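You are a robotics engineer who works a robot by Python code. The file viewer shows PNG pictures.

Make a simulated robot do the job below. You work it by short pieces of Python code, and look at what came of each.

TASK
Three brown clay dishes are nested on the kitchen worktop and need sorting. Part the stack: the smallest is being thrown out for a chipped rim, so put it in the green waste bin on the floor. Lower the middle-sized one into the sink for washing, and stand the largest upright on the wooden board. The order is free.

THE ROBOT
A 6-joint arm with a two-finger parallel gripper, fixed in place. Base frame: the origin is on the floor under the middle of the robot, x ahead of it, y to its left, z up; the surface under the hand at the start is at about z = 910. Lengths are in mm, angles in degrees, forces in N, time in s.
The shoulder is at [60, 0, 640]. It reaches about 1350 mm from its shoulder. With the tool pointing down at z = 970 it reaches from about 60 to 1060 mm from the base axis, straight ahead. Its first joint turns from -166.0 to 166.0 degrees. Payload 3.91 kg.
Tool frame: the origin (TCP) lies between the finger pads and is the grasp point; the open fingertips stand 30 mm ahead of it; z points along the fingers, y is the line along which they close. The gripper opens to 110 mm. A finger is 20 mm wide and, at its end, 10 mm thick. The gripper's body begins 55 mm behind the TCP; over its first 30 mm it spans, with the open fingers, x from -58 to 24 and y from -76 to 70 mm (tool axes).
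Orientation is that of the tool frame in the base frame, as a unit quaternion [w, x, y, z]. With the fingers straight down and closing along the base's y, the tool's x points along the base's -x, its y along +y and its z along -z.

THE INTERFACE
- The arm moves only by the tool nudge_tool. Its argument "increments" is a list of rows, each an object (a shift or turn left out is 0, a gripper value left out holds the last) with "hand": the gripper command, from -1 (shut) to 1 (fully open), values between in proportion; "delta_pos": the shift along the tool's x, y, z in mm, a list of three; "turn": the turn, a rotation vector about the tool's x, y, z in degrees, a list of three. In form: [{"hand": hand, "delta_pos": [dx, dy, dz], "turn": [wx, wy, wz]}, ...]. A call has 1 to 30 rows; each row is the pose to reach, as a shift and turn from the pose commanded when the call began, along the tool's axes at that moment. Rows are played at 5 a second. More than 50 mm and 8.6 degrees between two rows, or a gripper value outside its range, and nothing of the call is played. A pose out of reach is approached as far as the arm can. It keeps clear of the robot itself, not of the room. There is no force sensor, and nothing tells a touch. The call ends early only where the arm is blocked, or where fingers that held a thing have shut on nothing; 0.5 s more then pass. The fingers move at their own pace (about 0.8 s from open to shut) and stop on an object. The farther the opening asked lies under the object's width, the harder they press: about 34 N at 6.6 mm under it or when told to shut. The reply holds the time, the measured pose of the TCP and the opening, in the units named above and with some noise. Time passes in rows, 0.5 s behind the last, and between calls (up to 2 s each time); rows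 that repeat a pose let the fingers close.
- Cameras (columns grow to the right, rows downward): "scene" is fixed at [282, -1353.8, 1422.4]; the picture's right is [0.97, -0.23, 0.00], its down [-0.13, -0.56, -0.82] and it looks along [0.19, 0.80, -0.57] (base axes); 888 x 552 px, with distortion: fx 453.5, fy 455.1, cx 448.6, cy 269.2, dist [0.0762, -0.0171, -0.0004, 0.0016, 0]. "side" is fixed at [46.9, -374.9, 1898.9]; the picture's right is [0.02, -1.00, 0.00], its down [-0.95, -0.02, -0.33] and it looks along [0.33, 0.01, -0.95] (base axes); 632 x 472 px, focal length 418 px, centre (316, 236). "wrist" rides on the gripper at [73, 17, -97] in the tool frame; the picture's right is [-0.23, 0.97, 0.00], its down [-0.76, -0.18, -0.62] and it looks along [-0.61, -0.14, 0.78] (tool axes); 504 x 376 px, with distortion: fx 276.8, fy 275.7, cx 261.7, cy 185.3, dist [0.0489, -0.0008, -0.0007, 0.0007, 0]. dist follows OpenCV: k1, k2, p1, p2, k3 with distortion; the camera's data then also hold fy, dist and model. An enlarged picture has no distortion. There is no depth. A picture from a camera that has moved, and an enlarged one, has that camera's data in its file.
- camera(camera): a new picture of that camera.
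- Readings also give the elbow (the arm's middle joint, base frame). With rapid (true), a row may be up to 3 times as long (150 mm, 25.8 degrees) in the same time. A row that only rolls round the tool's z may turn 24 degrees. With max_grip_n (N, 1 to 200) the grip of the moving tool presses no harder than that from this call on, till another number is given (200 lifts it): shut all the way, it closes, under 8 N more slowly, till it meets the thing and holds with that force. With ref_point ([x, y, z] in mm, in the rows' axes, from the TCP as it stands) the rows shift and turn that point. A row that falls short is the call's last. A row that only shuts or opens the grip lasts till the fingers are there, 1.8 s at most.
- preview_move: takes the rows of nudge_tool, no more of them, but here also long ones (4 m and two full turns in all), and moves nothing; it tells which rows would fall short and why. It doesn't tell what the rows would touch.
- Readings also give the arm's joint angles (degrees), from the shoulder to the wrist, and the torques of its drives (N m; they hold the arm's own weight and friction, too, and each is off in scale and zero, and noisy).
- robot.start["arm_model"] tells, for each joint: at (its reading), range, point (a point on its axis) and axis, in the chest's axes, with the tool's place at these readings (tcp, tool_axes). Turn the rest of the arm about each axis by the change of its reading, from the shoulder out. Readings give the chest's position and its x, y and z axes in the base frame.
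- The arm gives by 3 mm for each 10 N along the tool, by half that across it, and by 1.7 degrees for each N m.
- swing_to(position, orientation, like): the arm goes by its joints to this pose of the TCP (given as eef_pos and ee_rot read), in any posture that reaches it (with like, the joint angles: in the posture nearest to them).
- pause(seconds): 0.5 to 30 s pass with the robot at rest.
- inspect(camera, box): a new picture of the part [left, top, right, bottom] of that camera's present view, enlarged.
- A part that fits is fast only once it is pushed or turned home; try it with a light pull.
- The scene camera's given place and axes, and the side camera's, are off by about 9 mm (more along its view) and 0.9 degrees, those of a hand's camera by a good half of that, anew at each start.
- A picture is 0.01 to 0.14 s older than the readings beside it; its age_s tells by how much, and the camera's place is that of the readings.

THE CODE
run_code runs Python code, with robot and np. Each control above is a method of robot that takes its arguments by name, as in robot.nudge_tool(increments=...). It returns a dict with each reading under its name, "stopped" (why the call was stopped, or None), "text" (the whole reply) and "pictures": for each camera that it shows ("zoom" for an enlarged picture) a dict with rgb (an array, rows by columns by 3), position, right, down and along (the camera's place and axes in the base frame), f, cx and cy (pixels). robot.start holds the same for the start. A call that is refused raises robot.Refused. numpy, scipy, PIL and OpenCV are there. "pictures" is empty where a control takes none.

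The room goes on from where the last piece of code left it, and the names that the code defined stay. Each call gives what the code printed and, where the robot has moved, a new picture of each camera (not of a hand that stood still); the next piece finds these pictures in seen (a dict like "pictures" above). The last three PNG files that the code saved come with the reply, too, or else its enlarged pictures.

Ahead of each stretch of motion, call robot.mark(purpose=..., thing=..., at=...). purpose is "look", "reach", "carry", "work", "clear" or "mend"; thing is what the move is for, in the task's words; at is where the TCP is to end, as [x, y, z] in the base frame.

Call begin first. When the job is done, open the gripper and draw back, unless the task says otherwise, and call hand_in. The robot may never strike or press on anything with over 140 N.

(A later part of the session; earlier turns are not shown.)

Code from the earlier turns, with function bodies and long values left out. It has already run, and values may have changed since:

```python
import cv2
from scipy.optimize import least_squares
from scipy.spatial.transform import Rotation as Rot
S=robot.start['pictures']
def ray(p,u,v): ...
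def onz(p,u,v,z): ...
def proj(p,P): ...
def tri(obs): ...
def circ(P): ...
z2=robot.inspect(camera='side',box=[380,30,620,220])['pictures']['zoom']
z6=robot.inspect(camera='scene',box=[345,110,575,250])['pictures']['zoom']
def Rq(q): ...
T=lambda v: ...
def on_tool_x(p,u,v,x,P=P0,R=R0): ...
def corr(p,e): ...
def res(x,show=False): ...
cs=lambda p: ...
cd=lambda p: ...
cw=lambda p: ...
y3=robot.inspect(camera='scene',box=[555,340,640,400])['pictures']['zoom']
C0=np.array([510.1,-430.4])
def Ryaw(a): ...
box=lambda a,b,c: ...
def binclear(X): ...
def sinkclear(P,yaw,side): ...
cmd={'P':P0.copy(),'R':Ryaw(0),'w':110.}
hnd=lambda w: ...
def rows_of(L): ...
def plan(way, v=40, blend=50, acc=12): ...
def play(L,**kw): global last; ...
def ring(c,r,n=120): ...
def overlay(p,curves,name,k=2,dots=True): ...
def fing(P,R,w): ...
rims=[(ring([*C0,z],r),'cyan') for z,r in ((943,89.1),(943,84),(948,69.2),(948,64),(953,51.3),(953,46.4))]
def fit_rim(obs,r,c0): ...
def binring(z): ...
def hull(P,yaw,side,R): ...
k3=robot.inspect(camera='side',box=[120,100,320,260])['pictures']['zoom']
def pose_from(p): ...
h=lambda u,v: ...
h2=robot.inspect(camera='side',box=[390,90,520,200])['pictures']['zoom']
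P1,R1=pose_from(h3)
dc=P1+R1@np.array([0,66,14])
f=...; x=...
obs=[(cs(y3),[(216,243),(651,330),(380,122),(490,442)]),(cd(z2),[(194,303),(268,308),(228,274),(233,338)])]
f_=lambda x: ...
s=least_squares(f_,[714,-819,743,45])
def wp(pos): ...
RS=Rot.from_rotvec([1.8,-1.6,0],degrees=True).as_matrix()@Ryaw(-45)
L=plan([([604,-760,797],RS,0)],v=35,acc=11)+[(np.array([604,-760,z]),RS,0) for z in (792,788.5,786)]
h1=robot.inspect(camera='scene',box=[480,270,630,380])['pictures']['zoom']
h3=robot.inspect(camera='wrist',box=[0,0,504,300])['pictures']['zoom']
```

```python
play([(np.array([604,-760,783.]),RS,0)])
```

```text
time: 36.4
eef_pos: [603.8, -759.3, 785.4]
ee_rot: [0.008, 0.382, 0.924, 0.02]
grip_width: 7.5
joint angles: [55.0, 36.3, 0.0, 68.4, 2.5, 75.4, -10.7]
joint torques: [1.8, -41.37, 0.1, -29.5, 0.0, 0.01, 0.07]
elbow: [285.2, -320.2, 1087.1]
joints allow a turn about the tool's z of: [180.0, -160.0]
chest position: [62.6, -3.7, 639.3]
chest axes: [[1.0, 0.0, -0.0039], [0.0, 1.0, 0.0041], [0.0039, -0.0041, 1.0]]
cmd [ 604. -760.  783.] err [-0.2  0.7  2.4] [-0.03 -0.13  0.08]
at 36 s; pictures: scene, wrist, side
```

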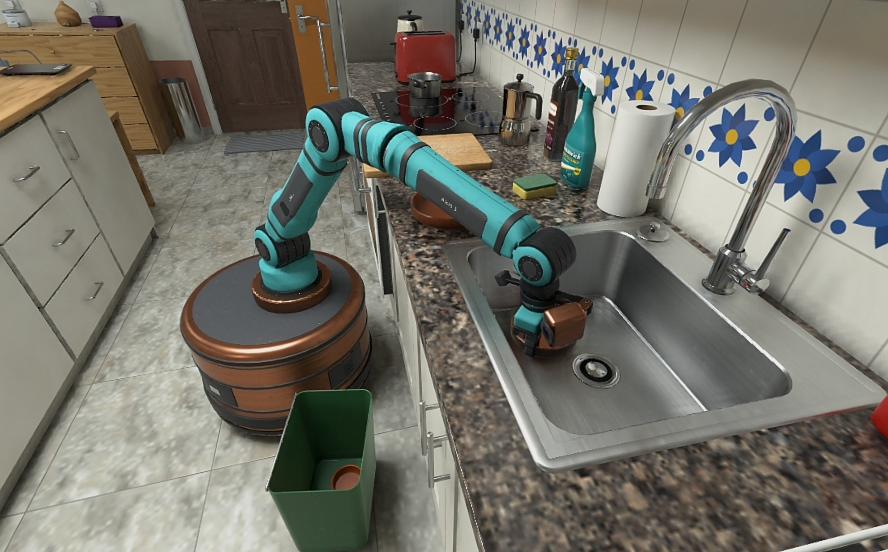

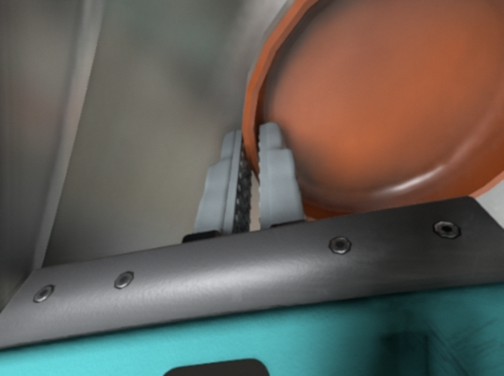

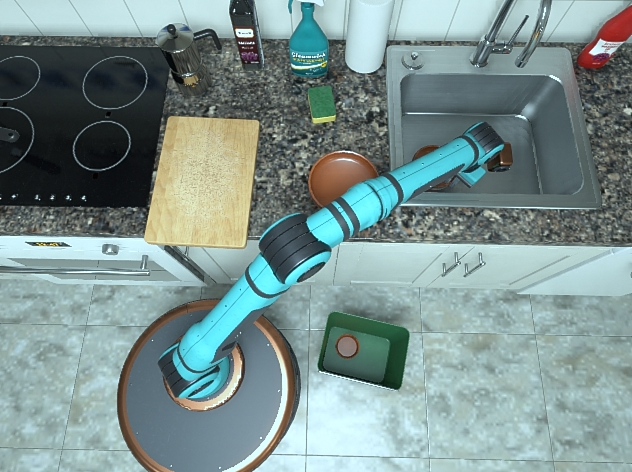

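```python
for z in (735,740,745,750):
    print(z,[onz(cw(h3),*uv,z).round(1) for uv in [(103,5),(75,130),(38,265)]])
h4=robot.inspect(camera='wrist',box=[0,0,504,300])['pictures']['zoom']
h5=robot.inspect(camera='scene',box=[480,270,630,380])['pictures']['zoom']
P1,R1=pose_from(h4);print(P1)
dc=P1+[46,51,-11.2]
overlay(cs(h5),[(ring(dc,69),'cyan'),(ring(dc-[0,0,33],58),'yellow'),(ring(dc-[0,0,66],69),'lime')],'o1.png',1)
g=lambda p:cv2.cvtColor(p['rgb'],cv2.COLOR_RGB2GRAY).astype(np.float32)
print(cv2.phaseCorrelate(g(h3)[120:205,380:504],g(h4)[120:205,380:504]),cv2.phaseCorrelate(g(h1)[370:440,370:520],g(h5)[370:440,370:520]),cv2.phaseCorrelate(g(h1)[120:220,540:660],g(h5)[120:220,540:660]))
```

```text
735 [array([ 515.3, -741.5,  735. ]), array([ 516.3, -809.2,  735. ]), array([ 513.8, -944. ,  735. ])]
740 [array([ 516.8, -740.2,  740. ]), array([ 517.8, -805.6,  740. ]), array([ 515.4, -936. ,  740. ])]
745 [array([ 518.4, -738.8,  745. ]), array([ 519.3, -802. ,  745. ]), array([ 517. , -928.1,  745. ])]
750 [array([ 519.9, -737.4,  750. ]), array([ 520.8, -798.4,  750. ]), array([ 518.5, -920.1,  750. ])]
[ 602.41 -759.3   785.11]
((0.47595609836152875, -0.03563424759862244), 0.9824253112792969) ((-0.7313710191622533, 5.053452896221906), 0.6883090709756922) ((-1.6270644030762185, 6.021366190804478), 0.8937048624356587)
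at 36 s; pictures: o1.png
```

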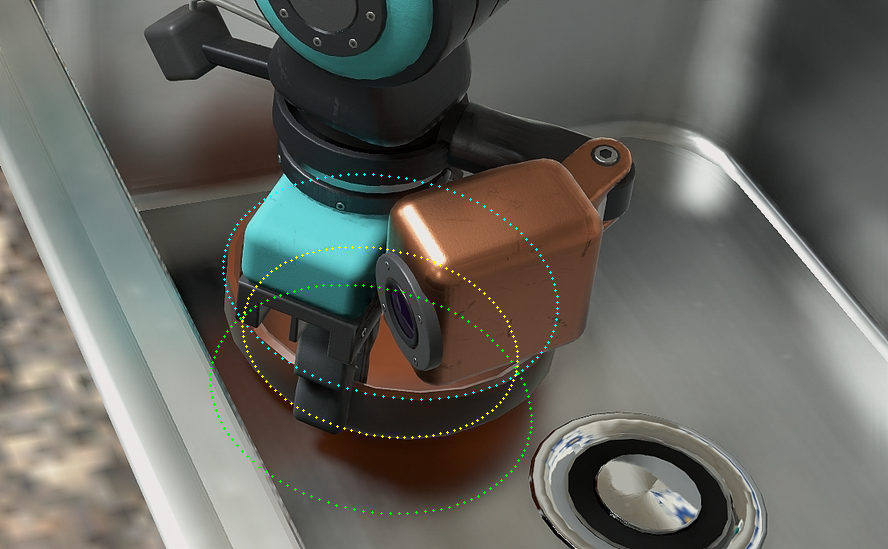

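```python
robot.mark(purpose='clear',thing='middle-sized dish',at=[596,-756,900])
play([(cmd['P'],RS,24)]+[(p,r,24) for p,r,w in plan([([603,-760,830],RS,24),([596,-756,900],Ryaw(-45),24)],v=40,acc=14,blend=20)])
h4=robot.inspect(camera='scene',box=[400,175,500,235])['pictures']['zoom'];overlay(cs(h4),rims[:2],'o1.png',1)
G=np.r_[C0,954.0]-Ryaw(-45)@np.array([0,85.4,0])+[1.8,-0.8,-0.8];print(G)
robot.mark(purpose='reach',thing='largest dish',at=G.tolist())
L=plan([([585,-735,1005],Ryaw(-45),24),(G+[0,0,65],Ryaw(-45),24),(G,Ryaw(-45),24)],v=45,acc=12,blend=28)
print(np.array([l[0] for l in L]))
play(L)
g1=robot.inspect(camera='wrist',box=[160,0,504,230])['pictures']['zoom'];g2=robot.inspect(camera='scene',box=[380,150,500,240])['pictures']['zoom']
overlay(cw(g1),rims[:2],'o2.png',1);overlay(cs(g2),[],'o3.png',1)
```

```text
time: 38.5
eef_pos: [594.8, -756.4, 901.8]
ee_rot: [-0.002, 0.383, 0.924, 0.0]
grip_width: 23.9
joint angles: [54.8, 34.2, 0.0, 60.0, 0.0, 85.7, -9.8]
joint torques: [1.04, -39.65, -0.3, -28.18, -0.13, 0.02, 0.12]
elbow: [275.2, -302.0, 1104.1]
joints allow a turn about the tool's z of: [180.0, -160.0]
chest position: [62.5, -3.6, 639.3]
chest axes: [[1.0, 0.0, -0.0037], [0.0, 1.0, 0.0039], [0.0037, -0.0039, 1.0]]
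cmd [ 596. -756.  900.] err [-1.2 -0.4  1.8] [ 0.09  0.21 -0.03]
[ 451.51 -491.59  953.2 ]
[[ 594.86 -753.82  910.92]
 [ 592.57 -749.45  932.76]
 [ 589.14 -742.9   965.52]
 [ 581.78 -729.18  998.93]
 [ 564.12 -696.92 1007.07]
 [ 543.95 -660.15 1009.06]
 [ 523.79 -623.39 1011.05]
 [ 503.63 -586.62 1013.05]
 [ 483.47 -549.86 1015.04]
 [ 463.4  -513.26 1016.83]
 [ 452.85 -494.02 1004.02]
 [ 451.51 -491.59  980.07]
 [ 451.51 -491.59  962.16]
 [ 451.51 -491.59  953.2 ]]
time: 41.9
eef_pos: [450.9, -489.5, 956.8]
ee_rot: [-0.002, 0.382, 0.924, 0.002]
grip_width: 24.4
joint angles: [51.5, 3.2, 0.0, 98.5, 0.3, 78.4, -6.5]
joint torques: [4.53, -19.51, 0.51, -25.5, -1.57, -0.11, 0.06]
elbow: [109.2, -62.0, 1226.7]
joints allow a turn about the tool's z of: [170.0, -160.0]
chest position: [61.3, -0.8, 638.5]
chest axes: [[1.0, 0.0004, -0.0027], [-0.0004, 1.0, 0.0015], [0.0027, -0.0015, 1.0]]
cmd [ 451.51 -491.59  953.2 ] err [-0.61  2.09  3.6 ] [0.3  0.12 0.08]
at 42 s; pictures: scene, wrist, side, o1.png, o2.png, o3.png
```

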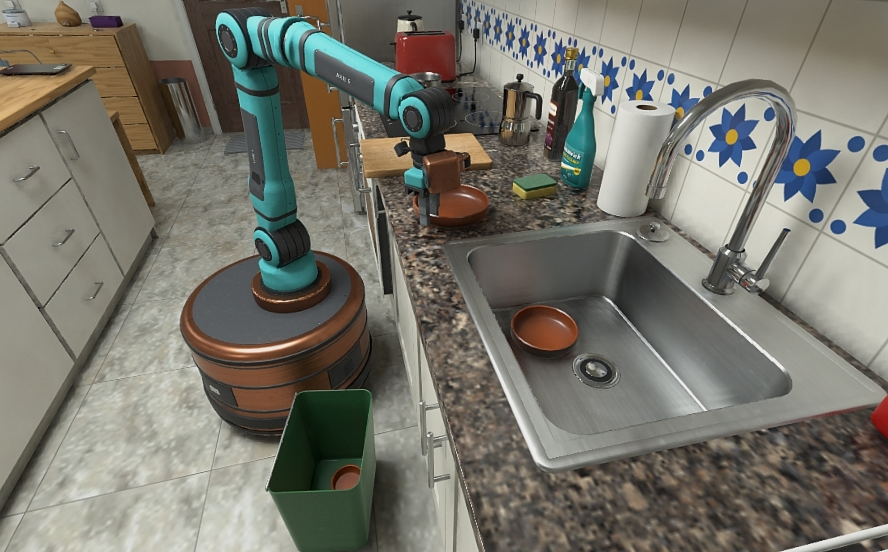

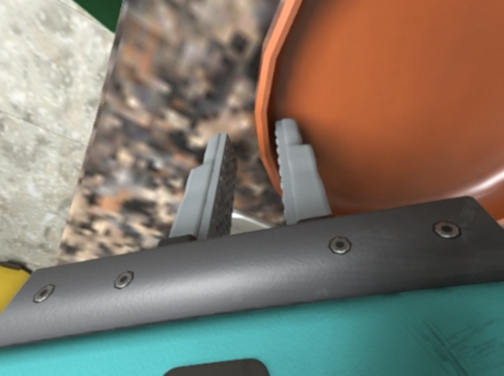

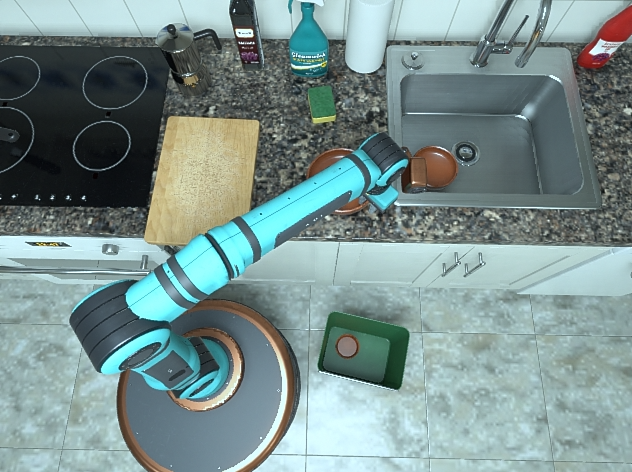

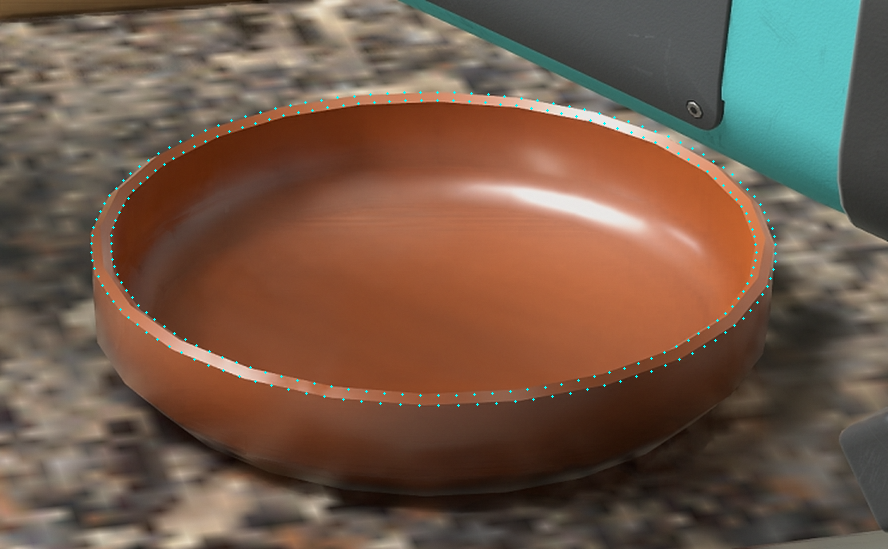

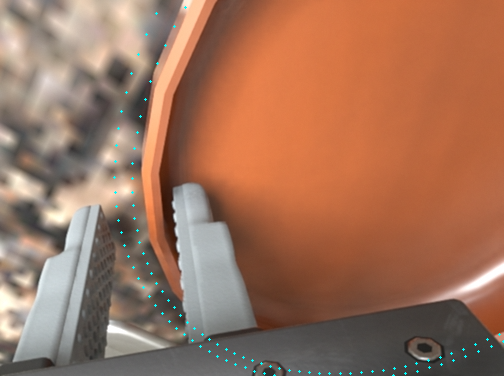

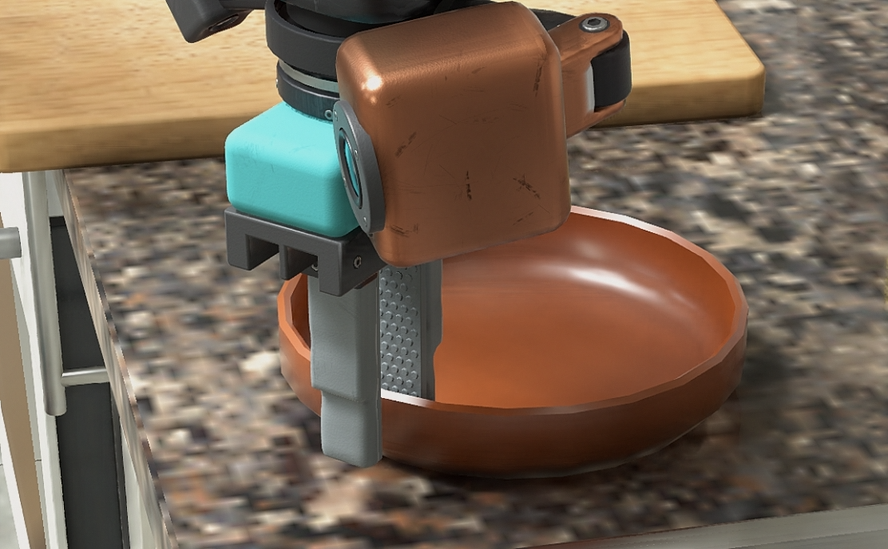

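```python
g1=robot.inspect(camera='wrist',box=[160,0,504,230])['pictures']['zoom'];g2=robot.inspect(camera='scene',box=[400,175,500,235])['pictures']['zoom'];g3=robot.inspect(camera='side',box=[295,135,400,225])['pictures']['zoom']
P1,R1=pose_from(g1);print(P1)
overlay(cw(g1),rims[:2]+fing(P1,R1,24.4),'o1.png',2);overlay(cs(g2),rims[:2]+fing(P1,R1,24.4),'o2.png',1);overlay(cd(g3),rims[:2],'o3.png',1)
```

```text
[ 450.81 -489.23  957.26]
at 42 s; pictures: o1.png, o2.png, o3.png
```

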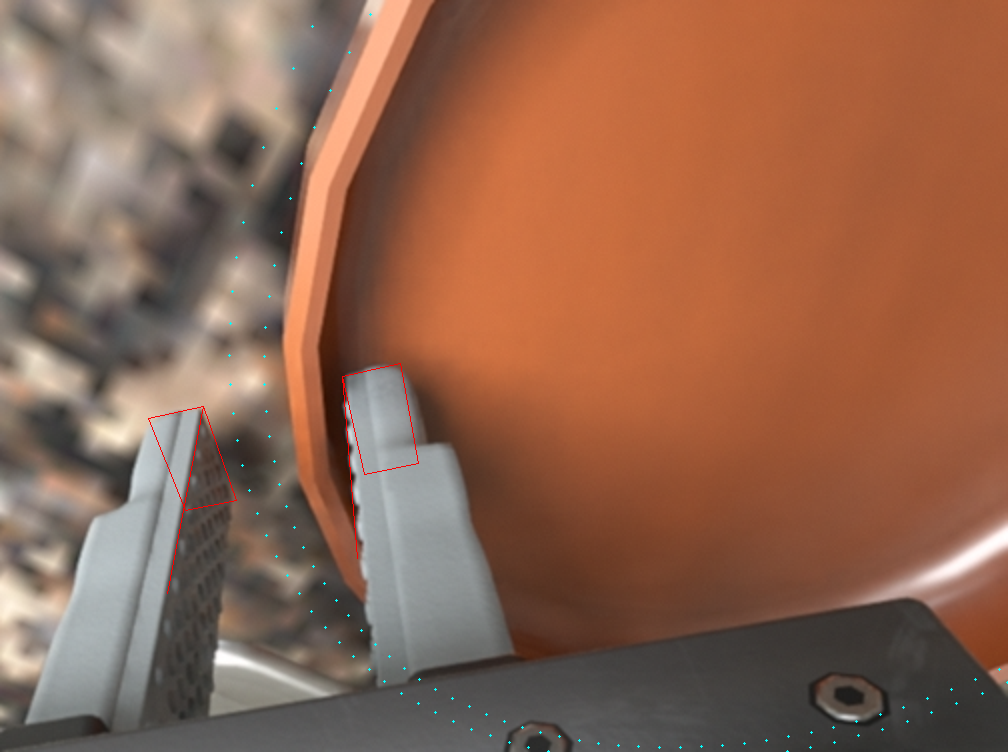

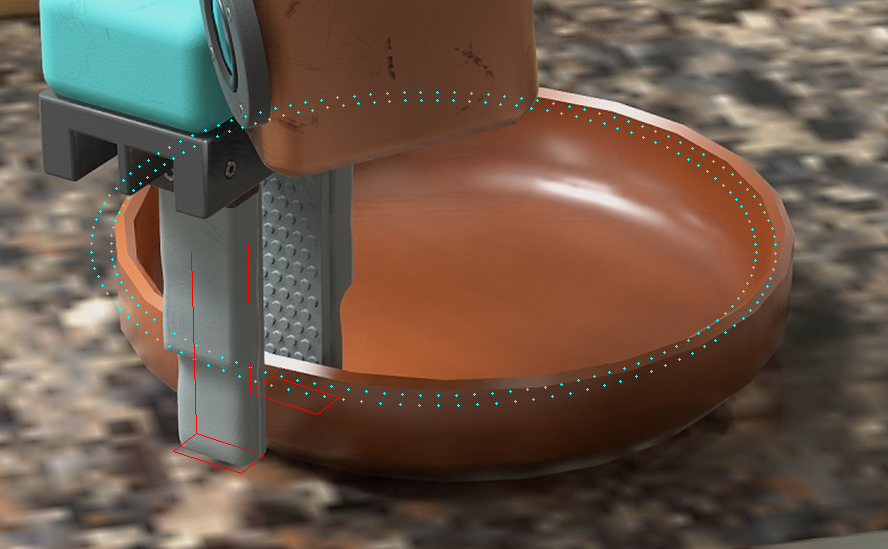

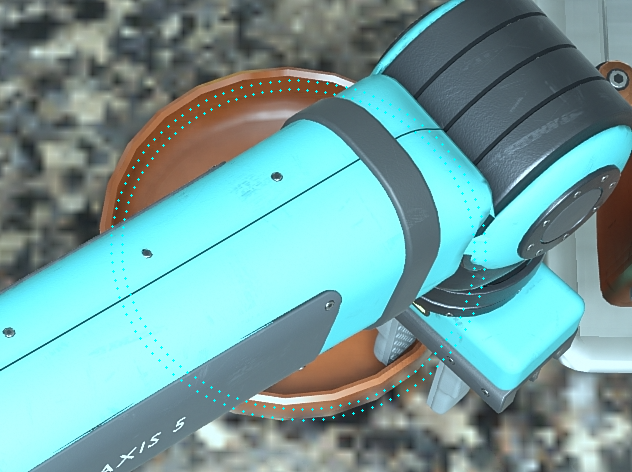

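```python
obs=[(cs(g2),[(114,240),(793,232),(455,390),(555,380),(650,358),(730,323),(778,279),(783,192),(745,152),(680,120),(600,98),(540,88),(365,385),(270,366),(160,318)]),
(cd(g3),[(100,225),(108,180),(128,140),(163,106),(200,84),(245,70),(290,68),(335,74),(240,400),(290,405),(335,400),(380,382)]),
(cw(g1),np.array([(380,0),(311,177),(283,345),(300,480),(345,580)])/2-.5)]
x,f=fit_rim(obs,89.1,np.r_[C0,943]);print(x,f);print(R1.T@(x[:3]-P1))
for uv in [(311,177),(283,345),(300,480),(349,188),(319,343),(331,475)]: print(R1.T@(onz(cw(g1),uv[0]/2-.5,uv[1]/2-.5,942.5)-P1))
```

```text
[ 516.88 -424.39  942.89   -0.65   -1.05] [-0.26 -0.08  0.64 -0.43 -0.38  0.19  0.08  0.59  0.99  0.13 -0.59 -0.24
  0.34 -0.14  0.55 -0.37  0.39  1.09  0.38  0.18 -0.02 -0.89 -0.61 -0.71
 -1.07 -0.8  -1.25  1.39  1.03  1.12  0.69  0.03]
[-0.73 92.49 14.87]
[45.14 14.82 15.06]
[24.01  5.73 14.91]
[ 1.05  2.73 14.78]
[42.71 19.31 15.07]
[23.08 10.88 14.93]
[ 0.79  7.82 14.81]
at 42 s; pictures: none, as the robot has not moved
```

```python
TX=Rot.from_euler('x',-12,degrees=True).as_matrix()
G=np.array([453.7,-488.7,952.8])
robot.mark(purpose='mend',thing='largest dish',at=G.tolist())
Rx=lambda a:Rot.from_euler('x',a,degrees=True).as_matrix()
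play([(np.array([453.,-489.7,956]),Ryaw(-45)@Rx(-4),24),(G+[0,0,1.5],Ryaw(-45)@Rx(-9),24),(G,Ryaw(-45)@TX,24)])
g1=robot.inspect(camera='wrist',box=[160,0,504,230])['pictures']['zoom'];g2=robot.inspect(camera='scene',box=[400,175,500,235])['pictures']['zoom']
P1,R1=pose_from(g1);print(P1);rl=[(ring([516.6,-424.6,943],r),'cyan') for r in (89.1,84)]
overlay(cw(g1),rl+fing(P1,R1,24.4),'o1.png',2);overlay(cs(g2),rl+fing(P1,R1,24.4),'o2.png',1)
```

```text
time: 42.9
eef_pos: [451.3, -487.9, 955.1]
ee_rot: [0.04, 0.382, 0.918, 0.095]
grip_width: 23.7
joint angles: [55.2, 3.6, 0.0, 98.6, 12.0, 79.9, -12.3]
joint torques: [1.51, -20.27, -0.06, -28.78, 0.01, 0.01, 0.18]
elbow: [107.1, -69.0, 1227.7]
joints allow a turn about the tool's z of: [180.0, -160.0]
chest position: [60.9, -1.2, 638.5]
chest axes: [[1.0, -0.0001, -0.0023], [0.0001, 1.0, 0.002], [0.0023, -0.002, 1.0]]
cmd [ 453.7 -488.7  952.8] err [-2.4  0.8  2.3] [-0.15  0.08 -0.19]
[ 452.29 -489.85  956.57]
at 43 s; pictures: scene, wrist, side, o1.png, o2.png
```

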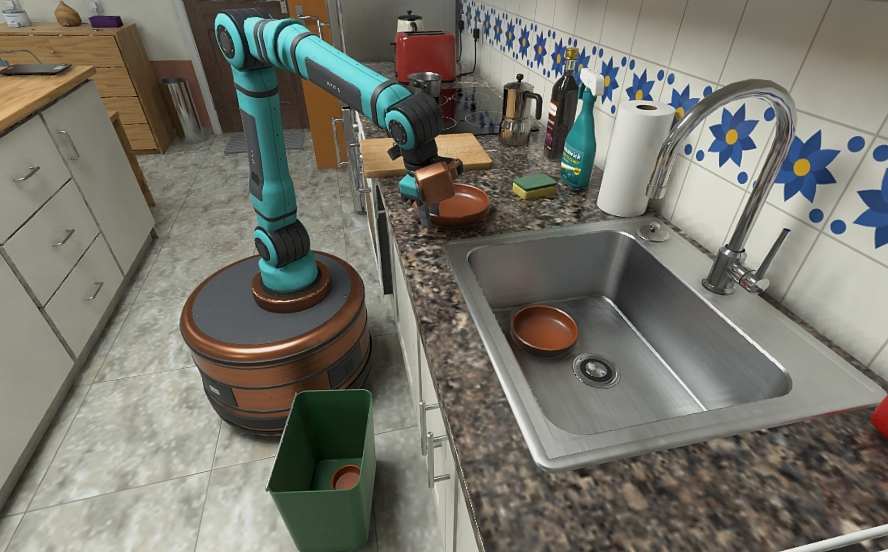

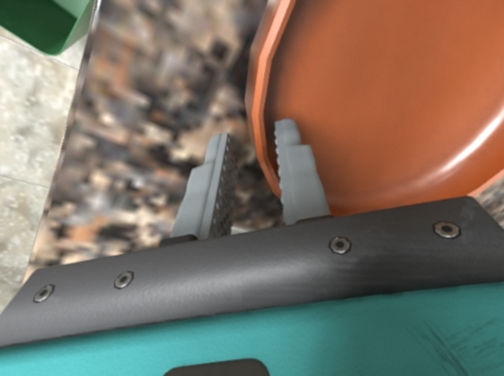

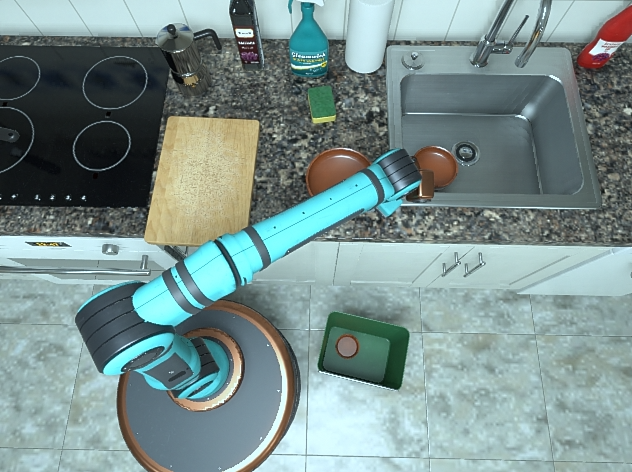

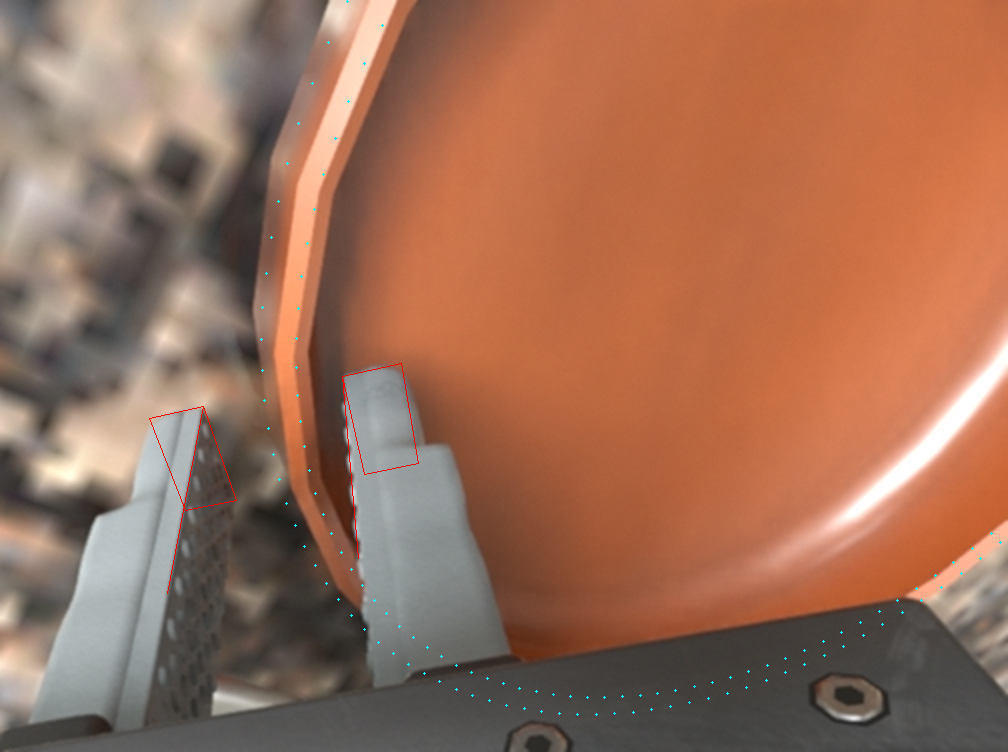

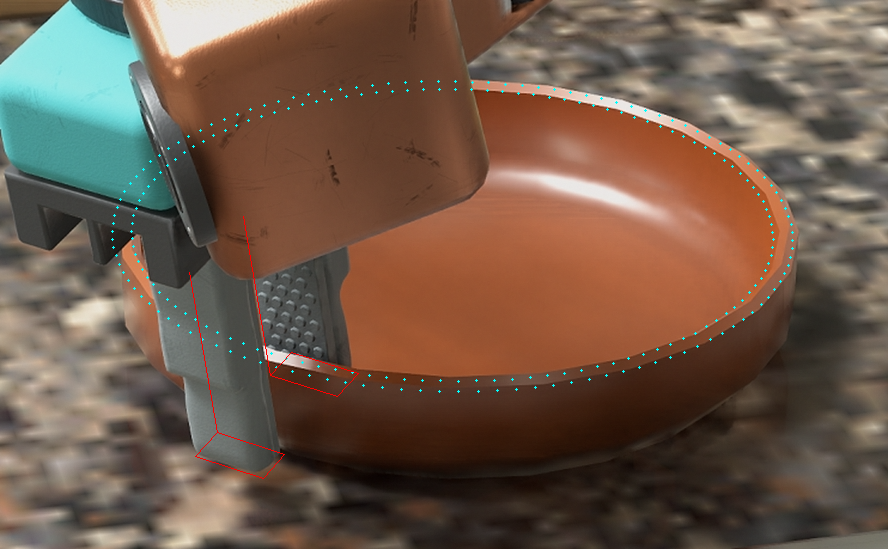

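```python
G=cmd['P']+cmd['R']@np.array([0,2.2,1.8])
robot.mark(purpose='reach',thing='largest dish',at=G.tolist())
play([(G,cmd['R'],24),(G,cmd['R'],0)])
g1=robot.inspect(camera='wrist',box=[160,0,504,230])['pictures']['zoom'];g2=robot.inspect(camera='scene',box=[400,175,500,235])['pictures']['zoom']
g3=robot.inspect(camera='scene',box=[350,115,505,195])['pictures']['zoom']
P1,R1=pose_from(g1);print(P1)
overlay(cw(g1),rl,'o1.png',2);overlay(cs(g2),rl,'o2.png',1)
cor=[(163,47),(433,58),(393,430),(91,417)]
bd=np.array([onz(cd(k3),*uv,932) for uv in cor]);print(bd,bd.mean(0))
bd=np.vstack([bd,bd[:1]])
overlay(cs(g3),[(bd,'red'),(bd-[0,0,22],'blue')],'o3.png',1)
```

```text
time: 43.7
eef_pos: [455.3, -486.4, 953.2]
ee_rot: [0.04, 0.383, 0.918, 0.094]
grip_width: 4.5
joint angles: [54.8, 3.7, 0.0, 98.7, 11.7, 79.6, -11.9]
joint torques: [1.22, -20.07, -0.14, -28.59, 0.41, -0.07, 0.12]
elbow: [110.4, -69.7, 1227.2]
joints allow a turn about the tool's z of: [180.0, -160.0]
chest position: [61.0, -1.1, 638.5]
chest axes: [[1.0, 0.0, -0.0023], [0.0, 1.0, 0.0019], [0.0023, -0.0019, 1.0]]
cmd [ 455.49 -486.91  951.5 ] err [-0.19  0.51  1.7 ] [-0.25  0.14 -0.3 ]
[ 453.5  -486.26  952.67]
[[ 699.62   40.41  932.  ]
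 [ 693.33 -205.57  932.  ]
 [ 340.88 -196.33  932.  ]
 [ 346.4    51.31  932.  ]] [520.06 -77.55 932.  ]
at 44 s; pictures: scene, wrist, side, o1.png, o2.png, o3.png
```

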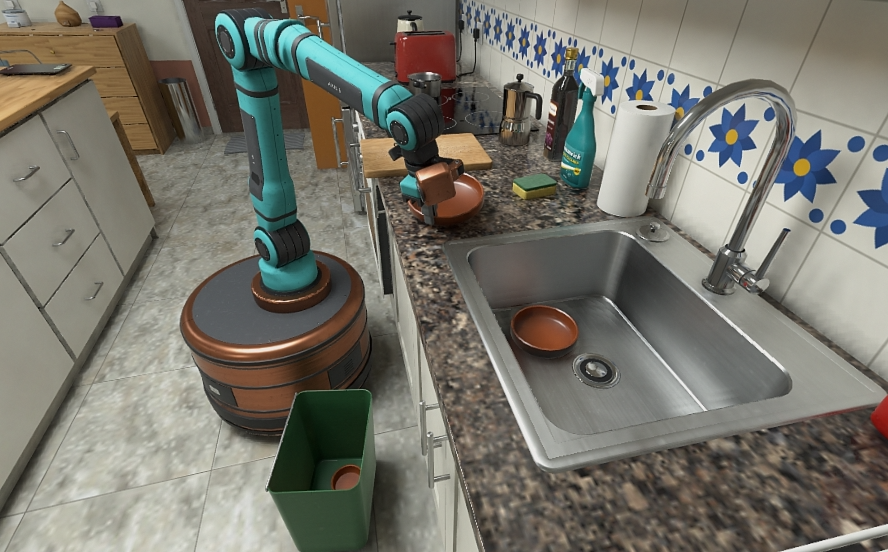

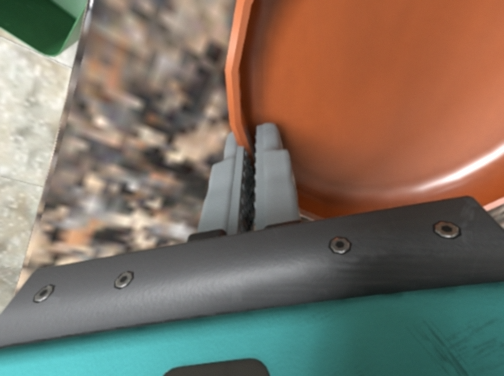

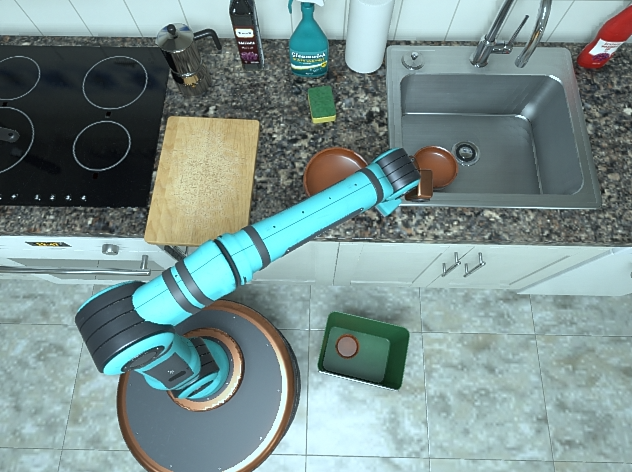

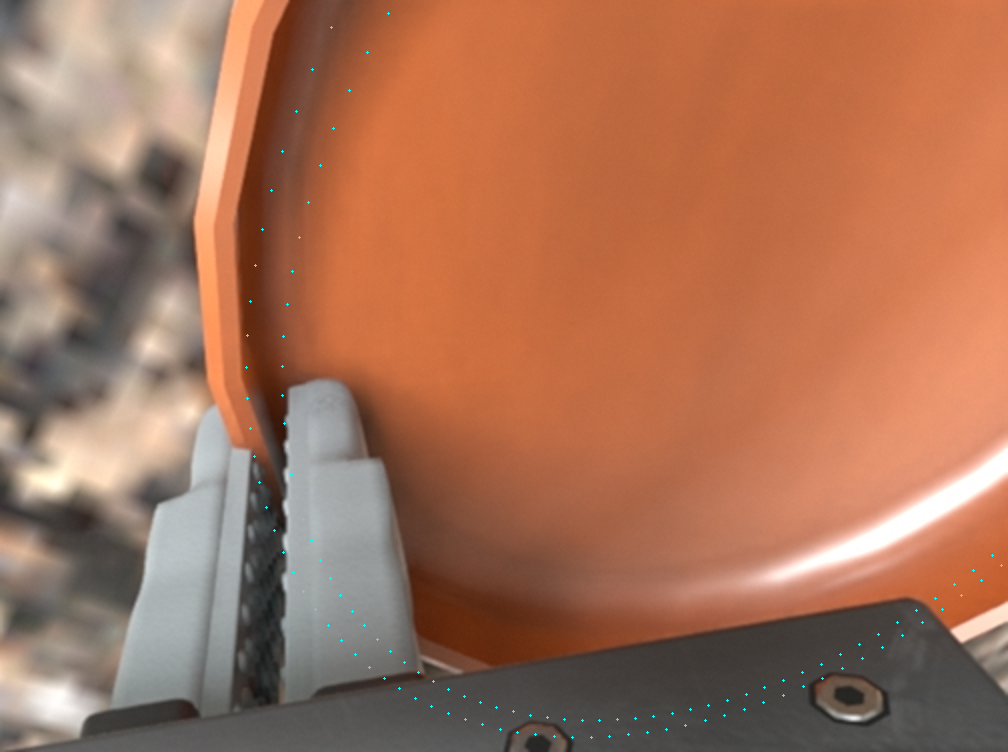

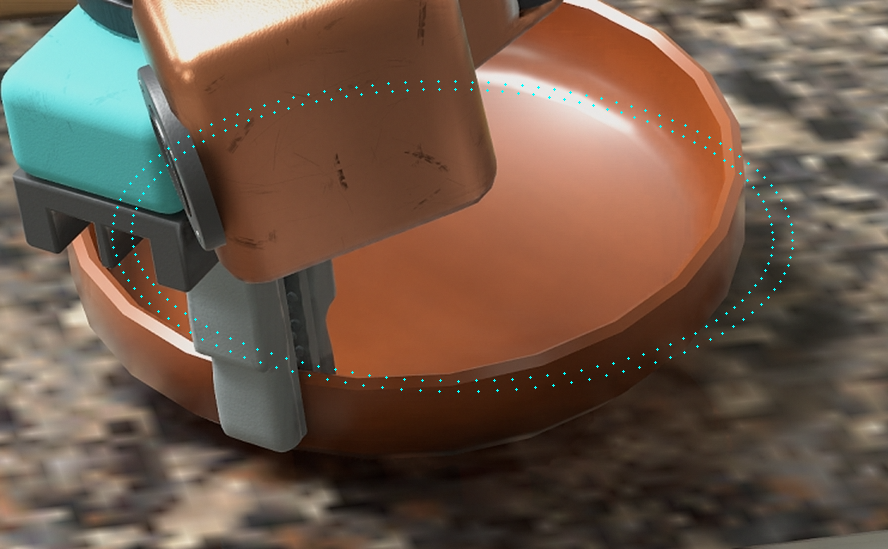

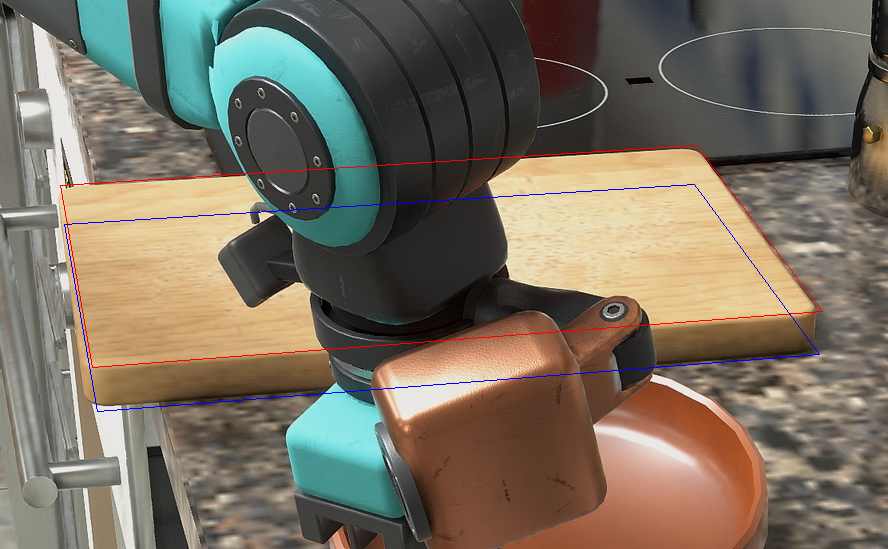

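```python
g4=robot.inspect(camera='side',box=[290,130,395,220])['pictures']['zoom']
obs=[(cs(g2),[(70,235),(80,270),(110,308),(160,342),(210,361),(330,387),(400,390),(480,382),(555,361),(625,329),(680,288),(722,240),(742,190),(740,130),(715,80),(668,35),(610,3)]),
(cs(g3),[(660,375),(710,397),(750,432)]),
(cw(g1),np.array([(228,25),(195,220),(208,393),(965,642),(1005,622)])/2-.5)]
def fit_rim(obs,r,c0,t0=(0,0)):
    def f(x):
        n=Rot.from_rotvec([x[3],x[4],0],degrees=True).apply([0,0,1]);o=[]
        for p,uvs in obs:
            for u,v in uvs:
                d=ray(p,u,v);X=p['position']+d*((x[:3]-p['position'])@n)/(d@n);o.append(np.linalg.norm(X-x[:3])-r)
        return np.array(o)
    s=least_squares(f,np.r_[c0,t0]);return s.x,s.fun
x,f=fit_rim(obs,89,[508,-420,960],(9,-9));print(x,f)
Rd=Rot.from_rotvec([x[3],x[4],0],degrees=True).as_matrix()
ct=R1.T@(x[:3]-P1);nt=R1.T@Rd[:,2];print(ct,nt)
rr=ring([0,0,0],89)@Rd.T+x[:3]
overlay(cd(g4),[(rr,'cyan')],'o1.png',1)
overlay(cs(g2),[(rr,'cyan')],'o2.png',1)
bd=np.array([onz(cd(k3),*uv,930) for uv in cor+cor[:1]]);overlay(cs(z6),[(bd,'red'),(bd-[0,0,20],'blue')],'o3.png',1)
```

```text
[ 504.01 -416.95  957.76   11.01   -5.64] [-0.91  0.87  1.45  0.98 -0.35 -0.81 -0.42 -0.07 -0.36 -0.22 -0.26  0.56
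  0.94  1.15  1.06  0.7   0.16 -0.47  0.83  1.71  0.57  0.87  1.6  -0.48
 -1.71]
[13.72 83.91 12.29] [-0.07  0.   -1.  ]
at 44 s; pictures: o1.png, o2.png, o3.png
```

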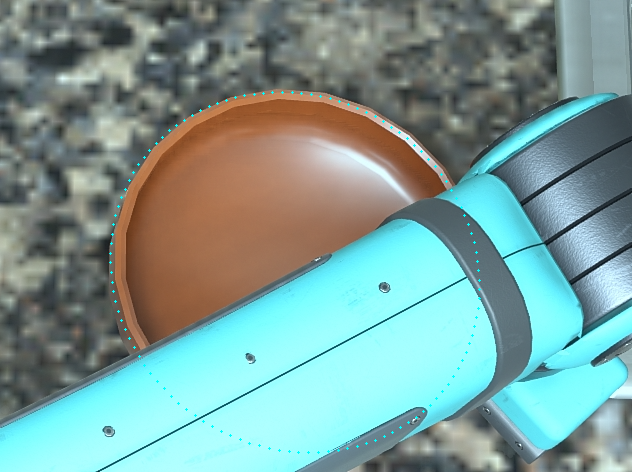

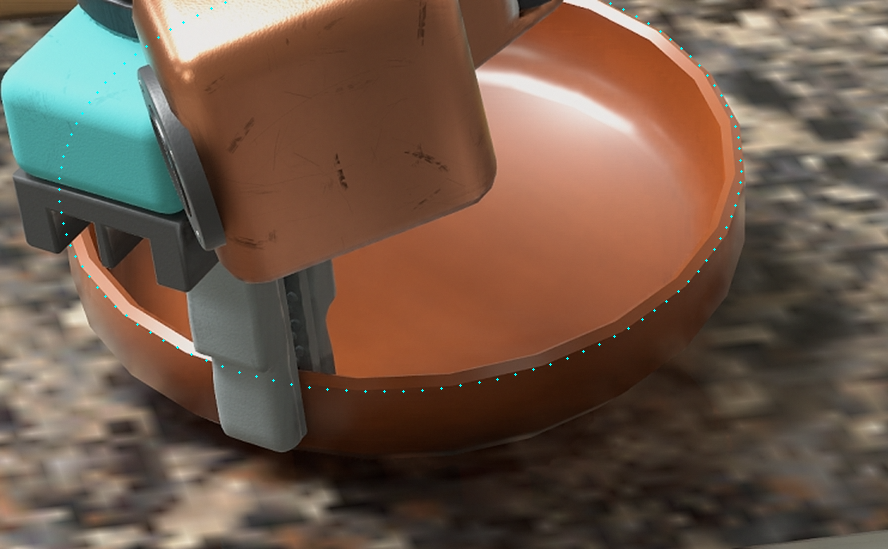

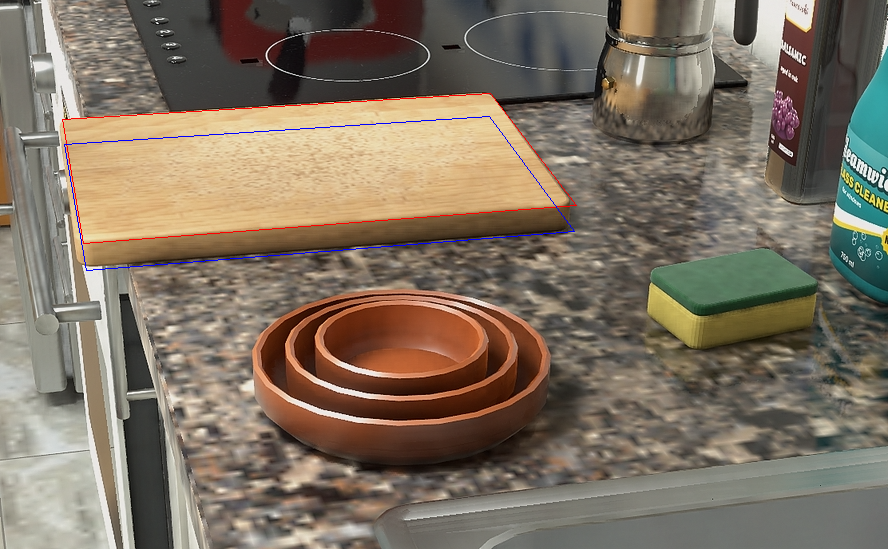

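```python
def level(R,nt):
    n=R@nt;a=np.cross(n,[0,0,1]);return Rot.from_rotvec(a/np.linalg.norm(a)*np.arcsin(np.linalg.norm(a))).as_matrix()@R
RB=level(Ryaw(-15),nt);DB=np.array([524,-78,931+33.]);PB=DB-RB@ct+[1.5,-.8,-1.3];print(PB)
B=cmd['P'].copy()
L=plan([(B+[0,0,75],Ryaw(-45)@Rx(-6),0),(PB+[0,0,58],RB,0),(PB+[0,0,16],RB,0)],v=38,acc=10,blend=30)
print(np.array([np.r_[p,(p+r@(ct-33*nt))[2]] for p,r,w in L]));print(robot.preview_move(increments=rows_of(L))['text'])
robot.mark(purpose='carry',thing='largest dish',at=PB.tolist())
play(L)
g1=robot.inspect(camera='wrist',box=[160,0,504,230])['pictures']['zoom'];g2=robot.inspect(camera='scene',box=[380,110,475,175])['pictures']['zoom'];g4=robot.inspect(camera='side',box=[145,125,255,225])['pictures']['zoom']
P1,R1=pose_from(g1);print(P1,P1+R1@ct)
rr=ring(P1+R1@ct,89)
overlay(cw(g1),[(rr,'cyan')],'o1.png',2);overlay(cs(g2),[(rr,'cyan')],'o2.png',1);overlay(cd(g4),[(rr,'cyan')],'o3.png',1)
```

```text
[ 516.22 -163.18  975.87]
[[ 455.49 -486.91  960.76  932.79]
 [ 455.49 -486.91  979.28  948.97]
 [ 455.7  -485.78 1005.94  972.25]
 [ 458.76 -469.49 1024.94  988.5 ]
 [ 464.88 -436.83 1027.64  990.04]
 [ 471.37 -402.24 1028.43  989.83]
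 [ 477.86 -367.66 1029.21  989.59]
 [ 484.35 -333.07 1030.    989.31]
 [ 490.84 -298.48 1030.79  989.02]
 [ 497.32 -263.9  1031.58  988.7 ]
 [ 503.81 -229.31 1032.37  988.37]
 [ 510.3  -194.73 1033.16  988.02]
 [ 514.53 -172.17 1026.98  981.11]
 [ 516.19 -163.31 1013.97  967.8 ]
 [ 516.22 -163.18  999.28  953.11]
 [ 516.22 -163.18  991.87  945.7 ]]
every row is in reach
time: 47.3
eef_pos: [515.2, -160.9, 994.0]
ee_rot: [0.034, 0.13, 0.991, -0.006]
grip_width: 4.5
joint angles: [19.7, -12.4, 0.0, 110.3, 0.2, 78.2, -4.8]
joint torques: [0.97, -10.02, 0.27, -29.54, -0.11, -0.09, 0.16]
elbow: [-18.3, 29.9, 1228.9]
joints allow a turn about the tool's z of: [170.0, -160.0]
chest position: [61.6, -0.6, 639.6]
chest axes: [[1.0, 0.0001, -0.002], [-0.0001, 1.0, 0.0004], [0.002, -0.0004, 1.0]]
cmd [ 516.22 -163.18  991.87] err [-1.02  2.28  2.13] [-0.21 -0.07  0.05]
[ 514.17 -162.88  993.44] [523.44 -78.53 980.02]
at 47 s; pictures: scene, wrist, side, o1.png, o2.png, o3.png
```

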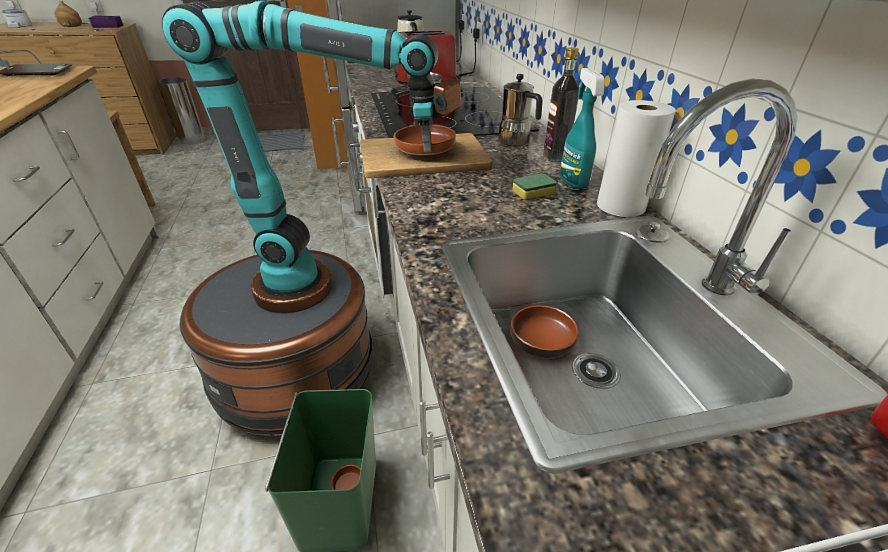

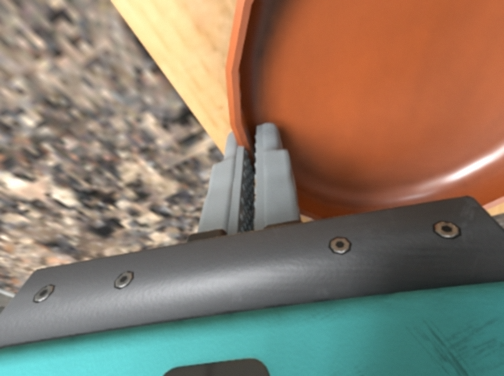

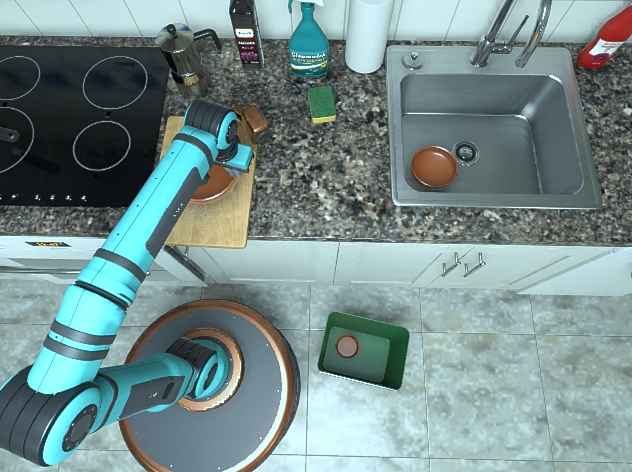

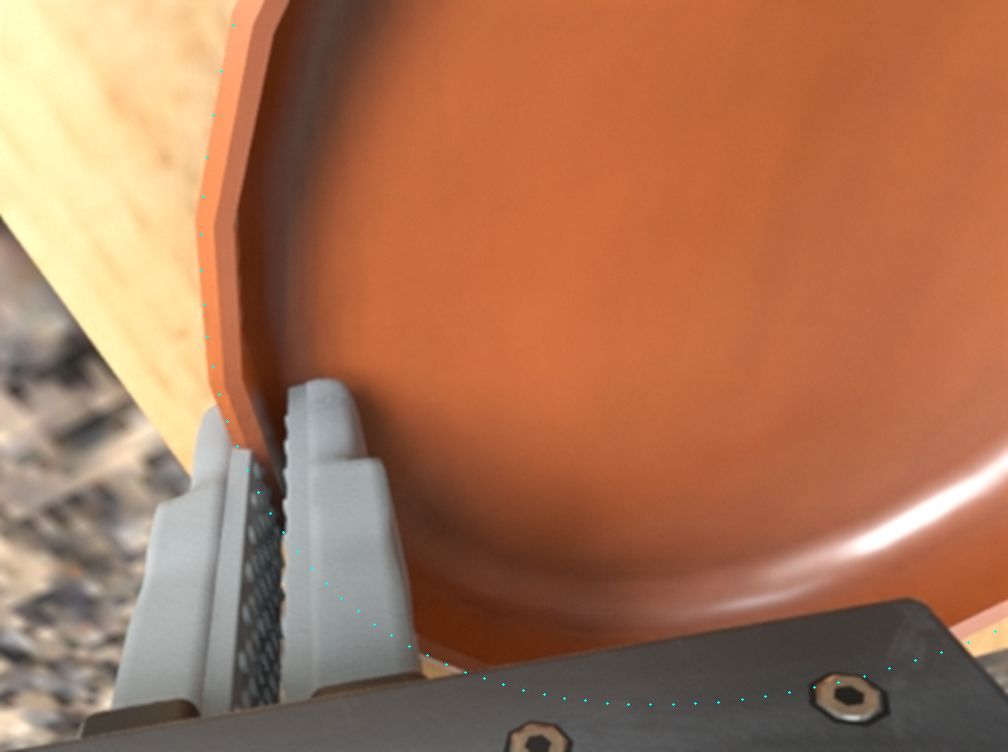

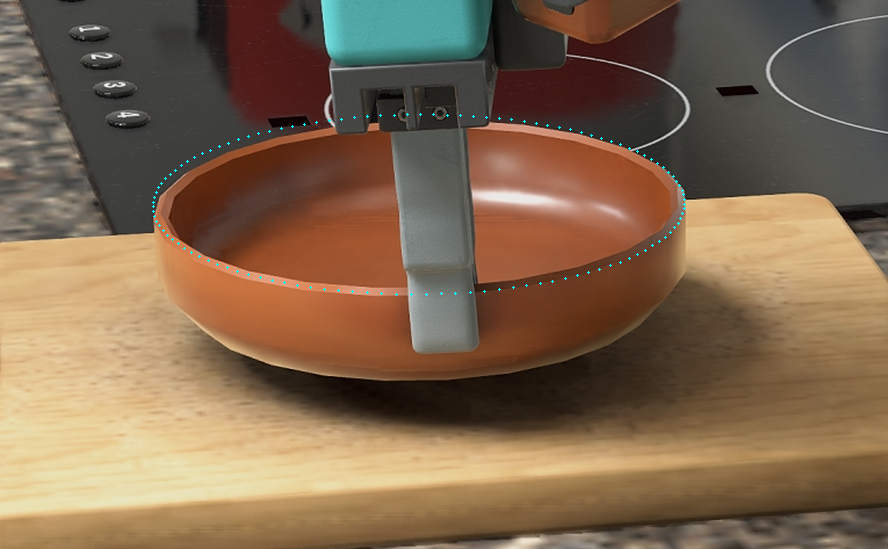

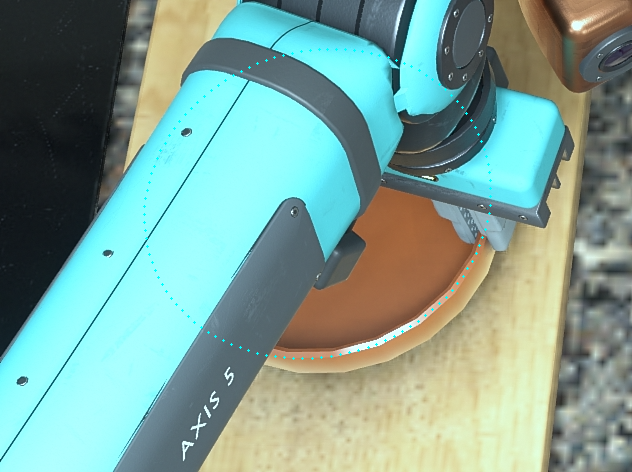

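```python
RB2=RB@Rx(-1)
play([(PB+[0,0,z],RB2,0) for z in (9,3.5,0.5,-1.5)])
g2=robot.inspect(camera='scene',box=[380,110,475,175])['pictures']['zoom']
```

```text
time: 48.4
eef_pos: [514.5, -163.2, 978.0]
ee_rot: [0.031, 0.13, 0.991, 0.005]
grip_width: 4.5
joint angles: [20.3, -12.1, 0.0, 111.7, 1.5, 76.9, -5.6]
joint torques: [2.18, -9.91, 0.25, -29.28, 0.02, -0.5, 0.22]
elbow: [-12.7, 24.1, 1229.4]
joints allow a turn about the tool's z of: [170.0, -160.0]
chest position: [61.6, -0.6, 639.7]
chest axes: [[1.0, 0.0, -0.002], [0.0, 1.0, 0.0004], [0.002, -0.0004, 1.0]]
cmd [ 516.22 -163.18  974.37] err [-1.72 -0.02  3.63] [0.12 0.36 0.02]
at 48 s; pictures: scene, wrist, side, 121_zoom.png
```

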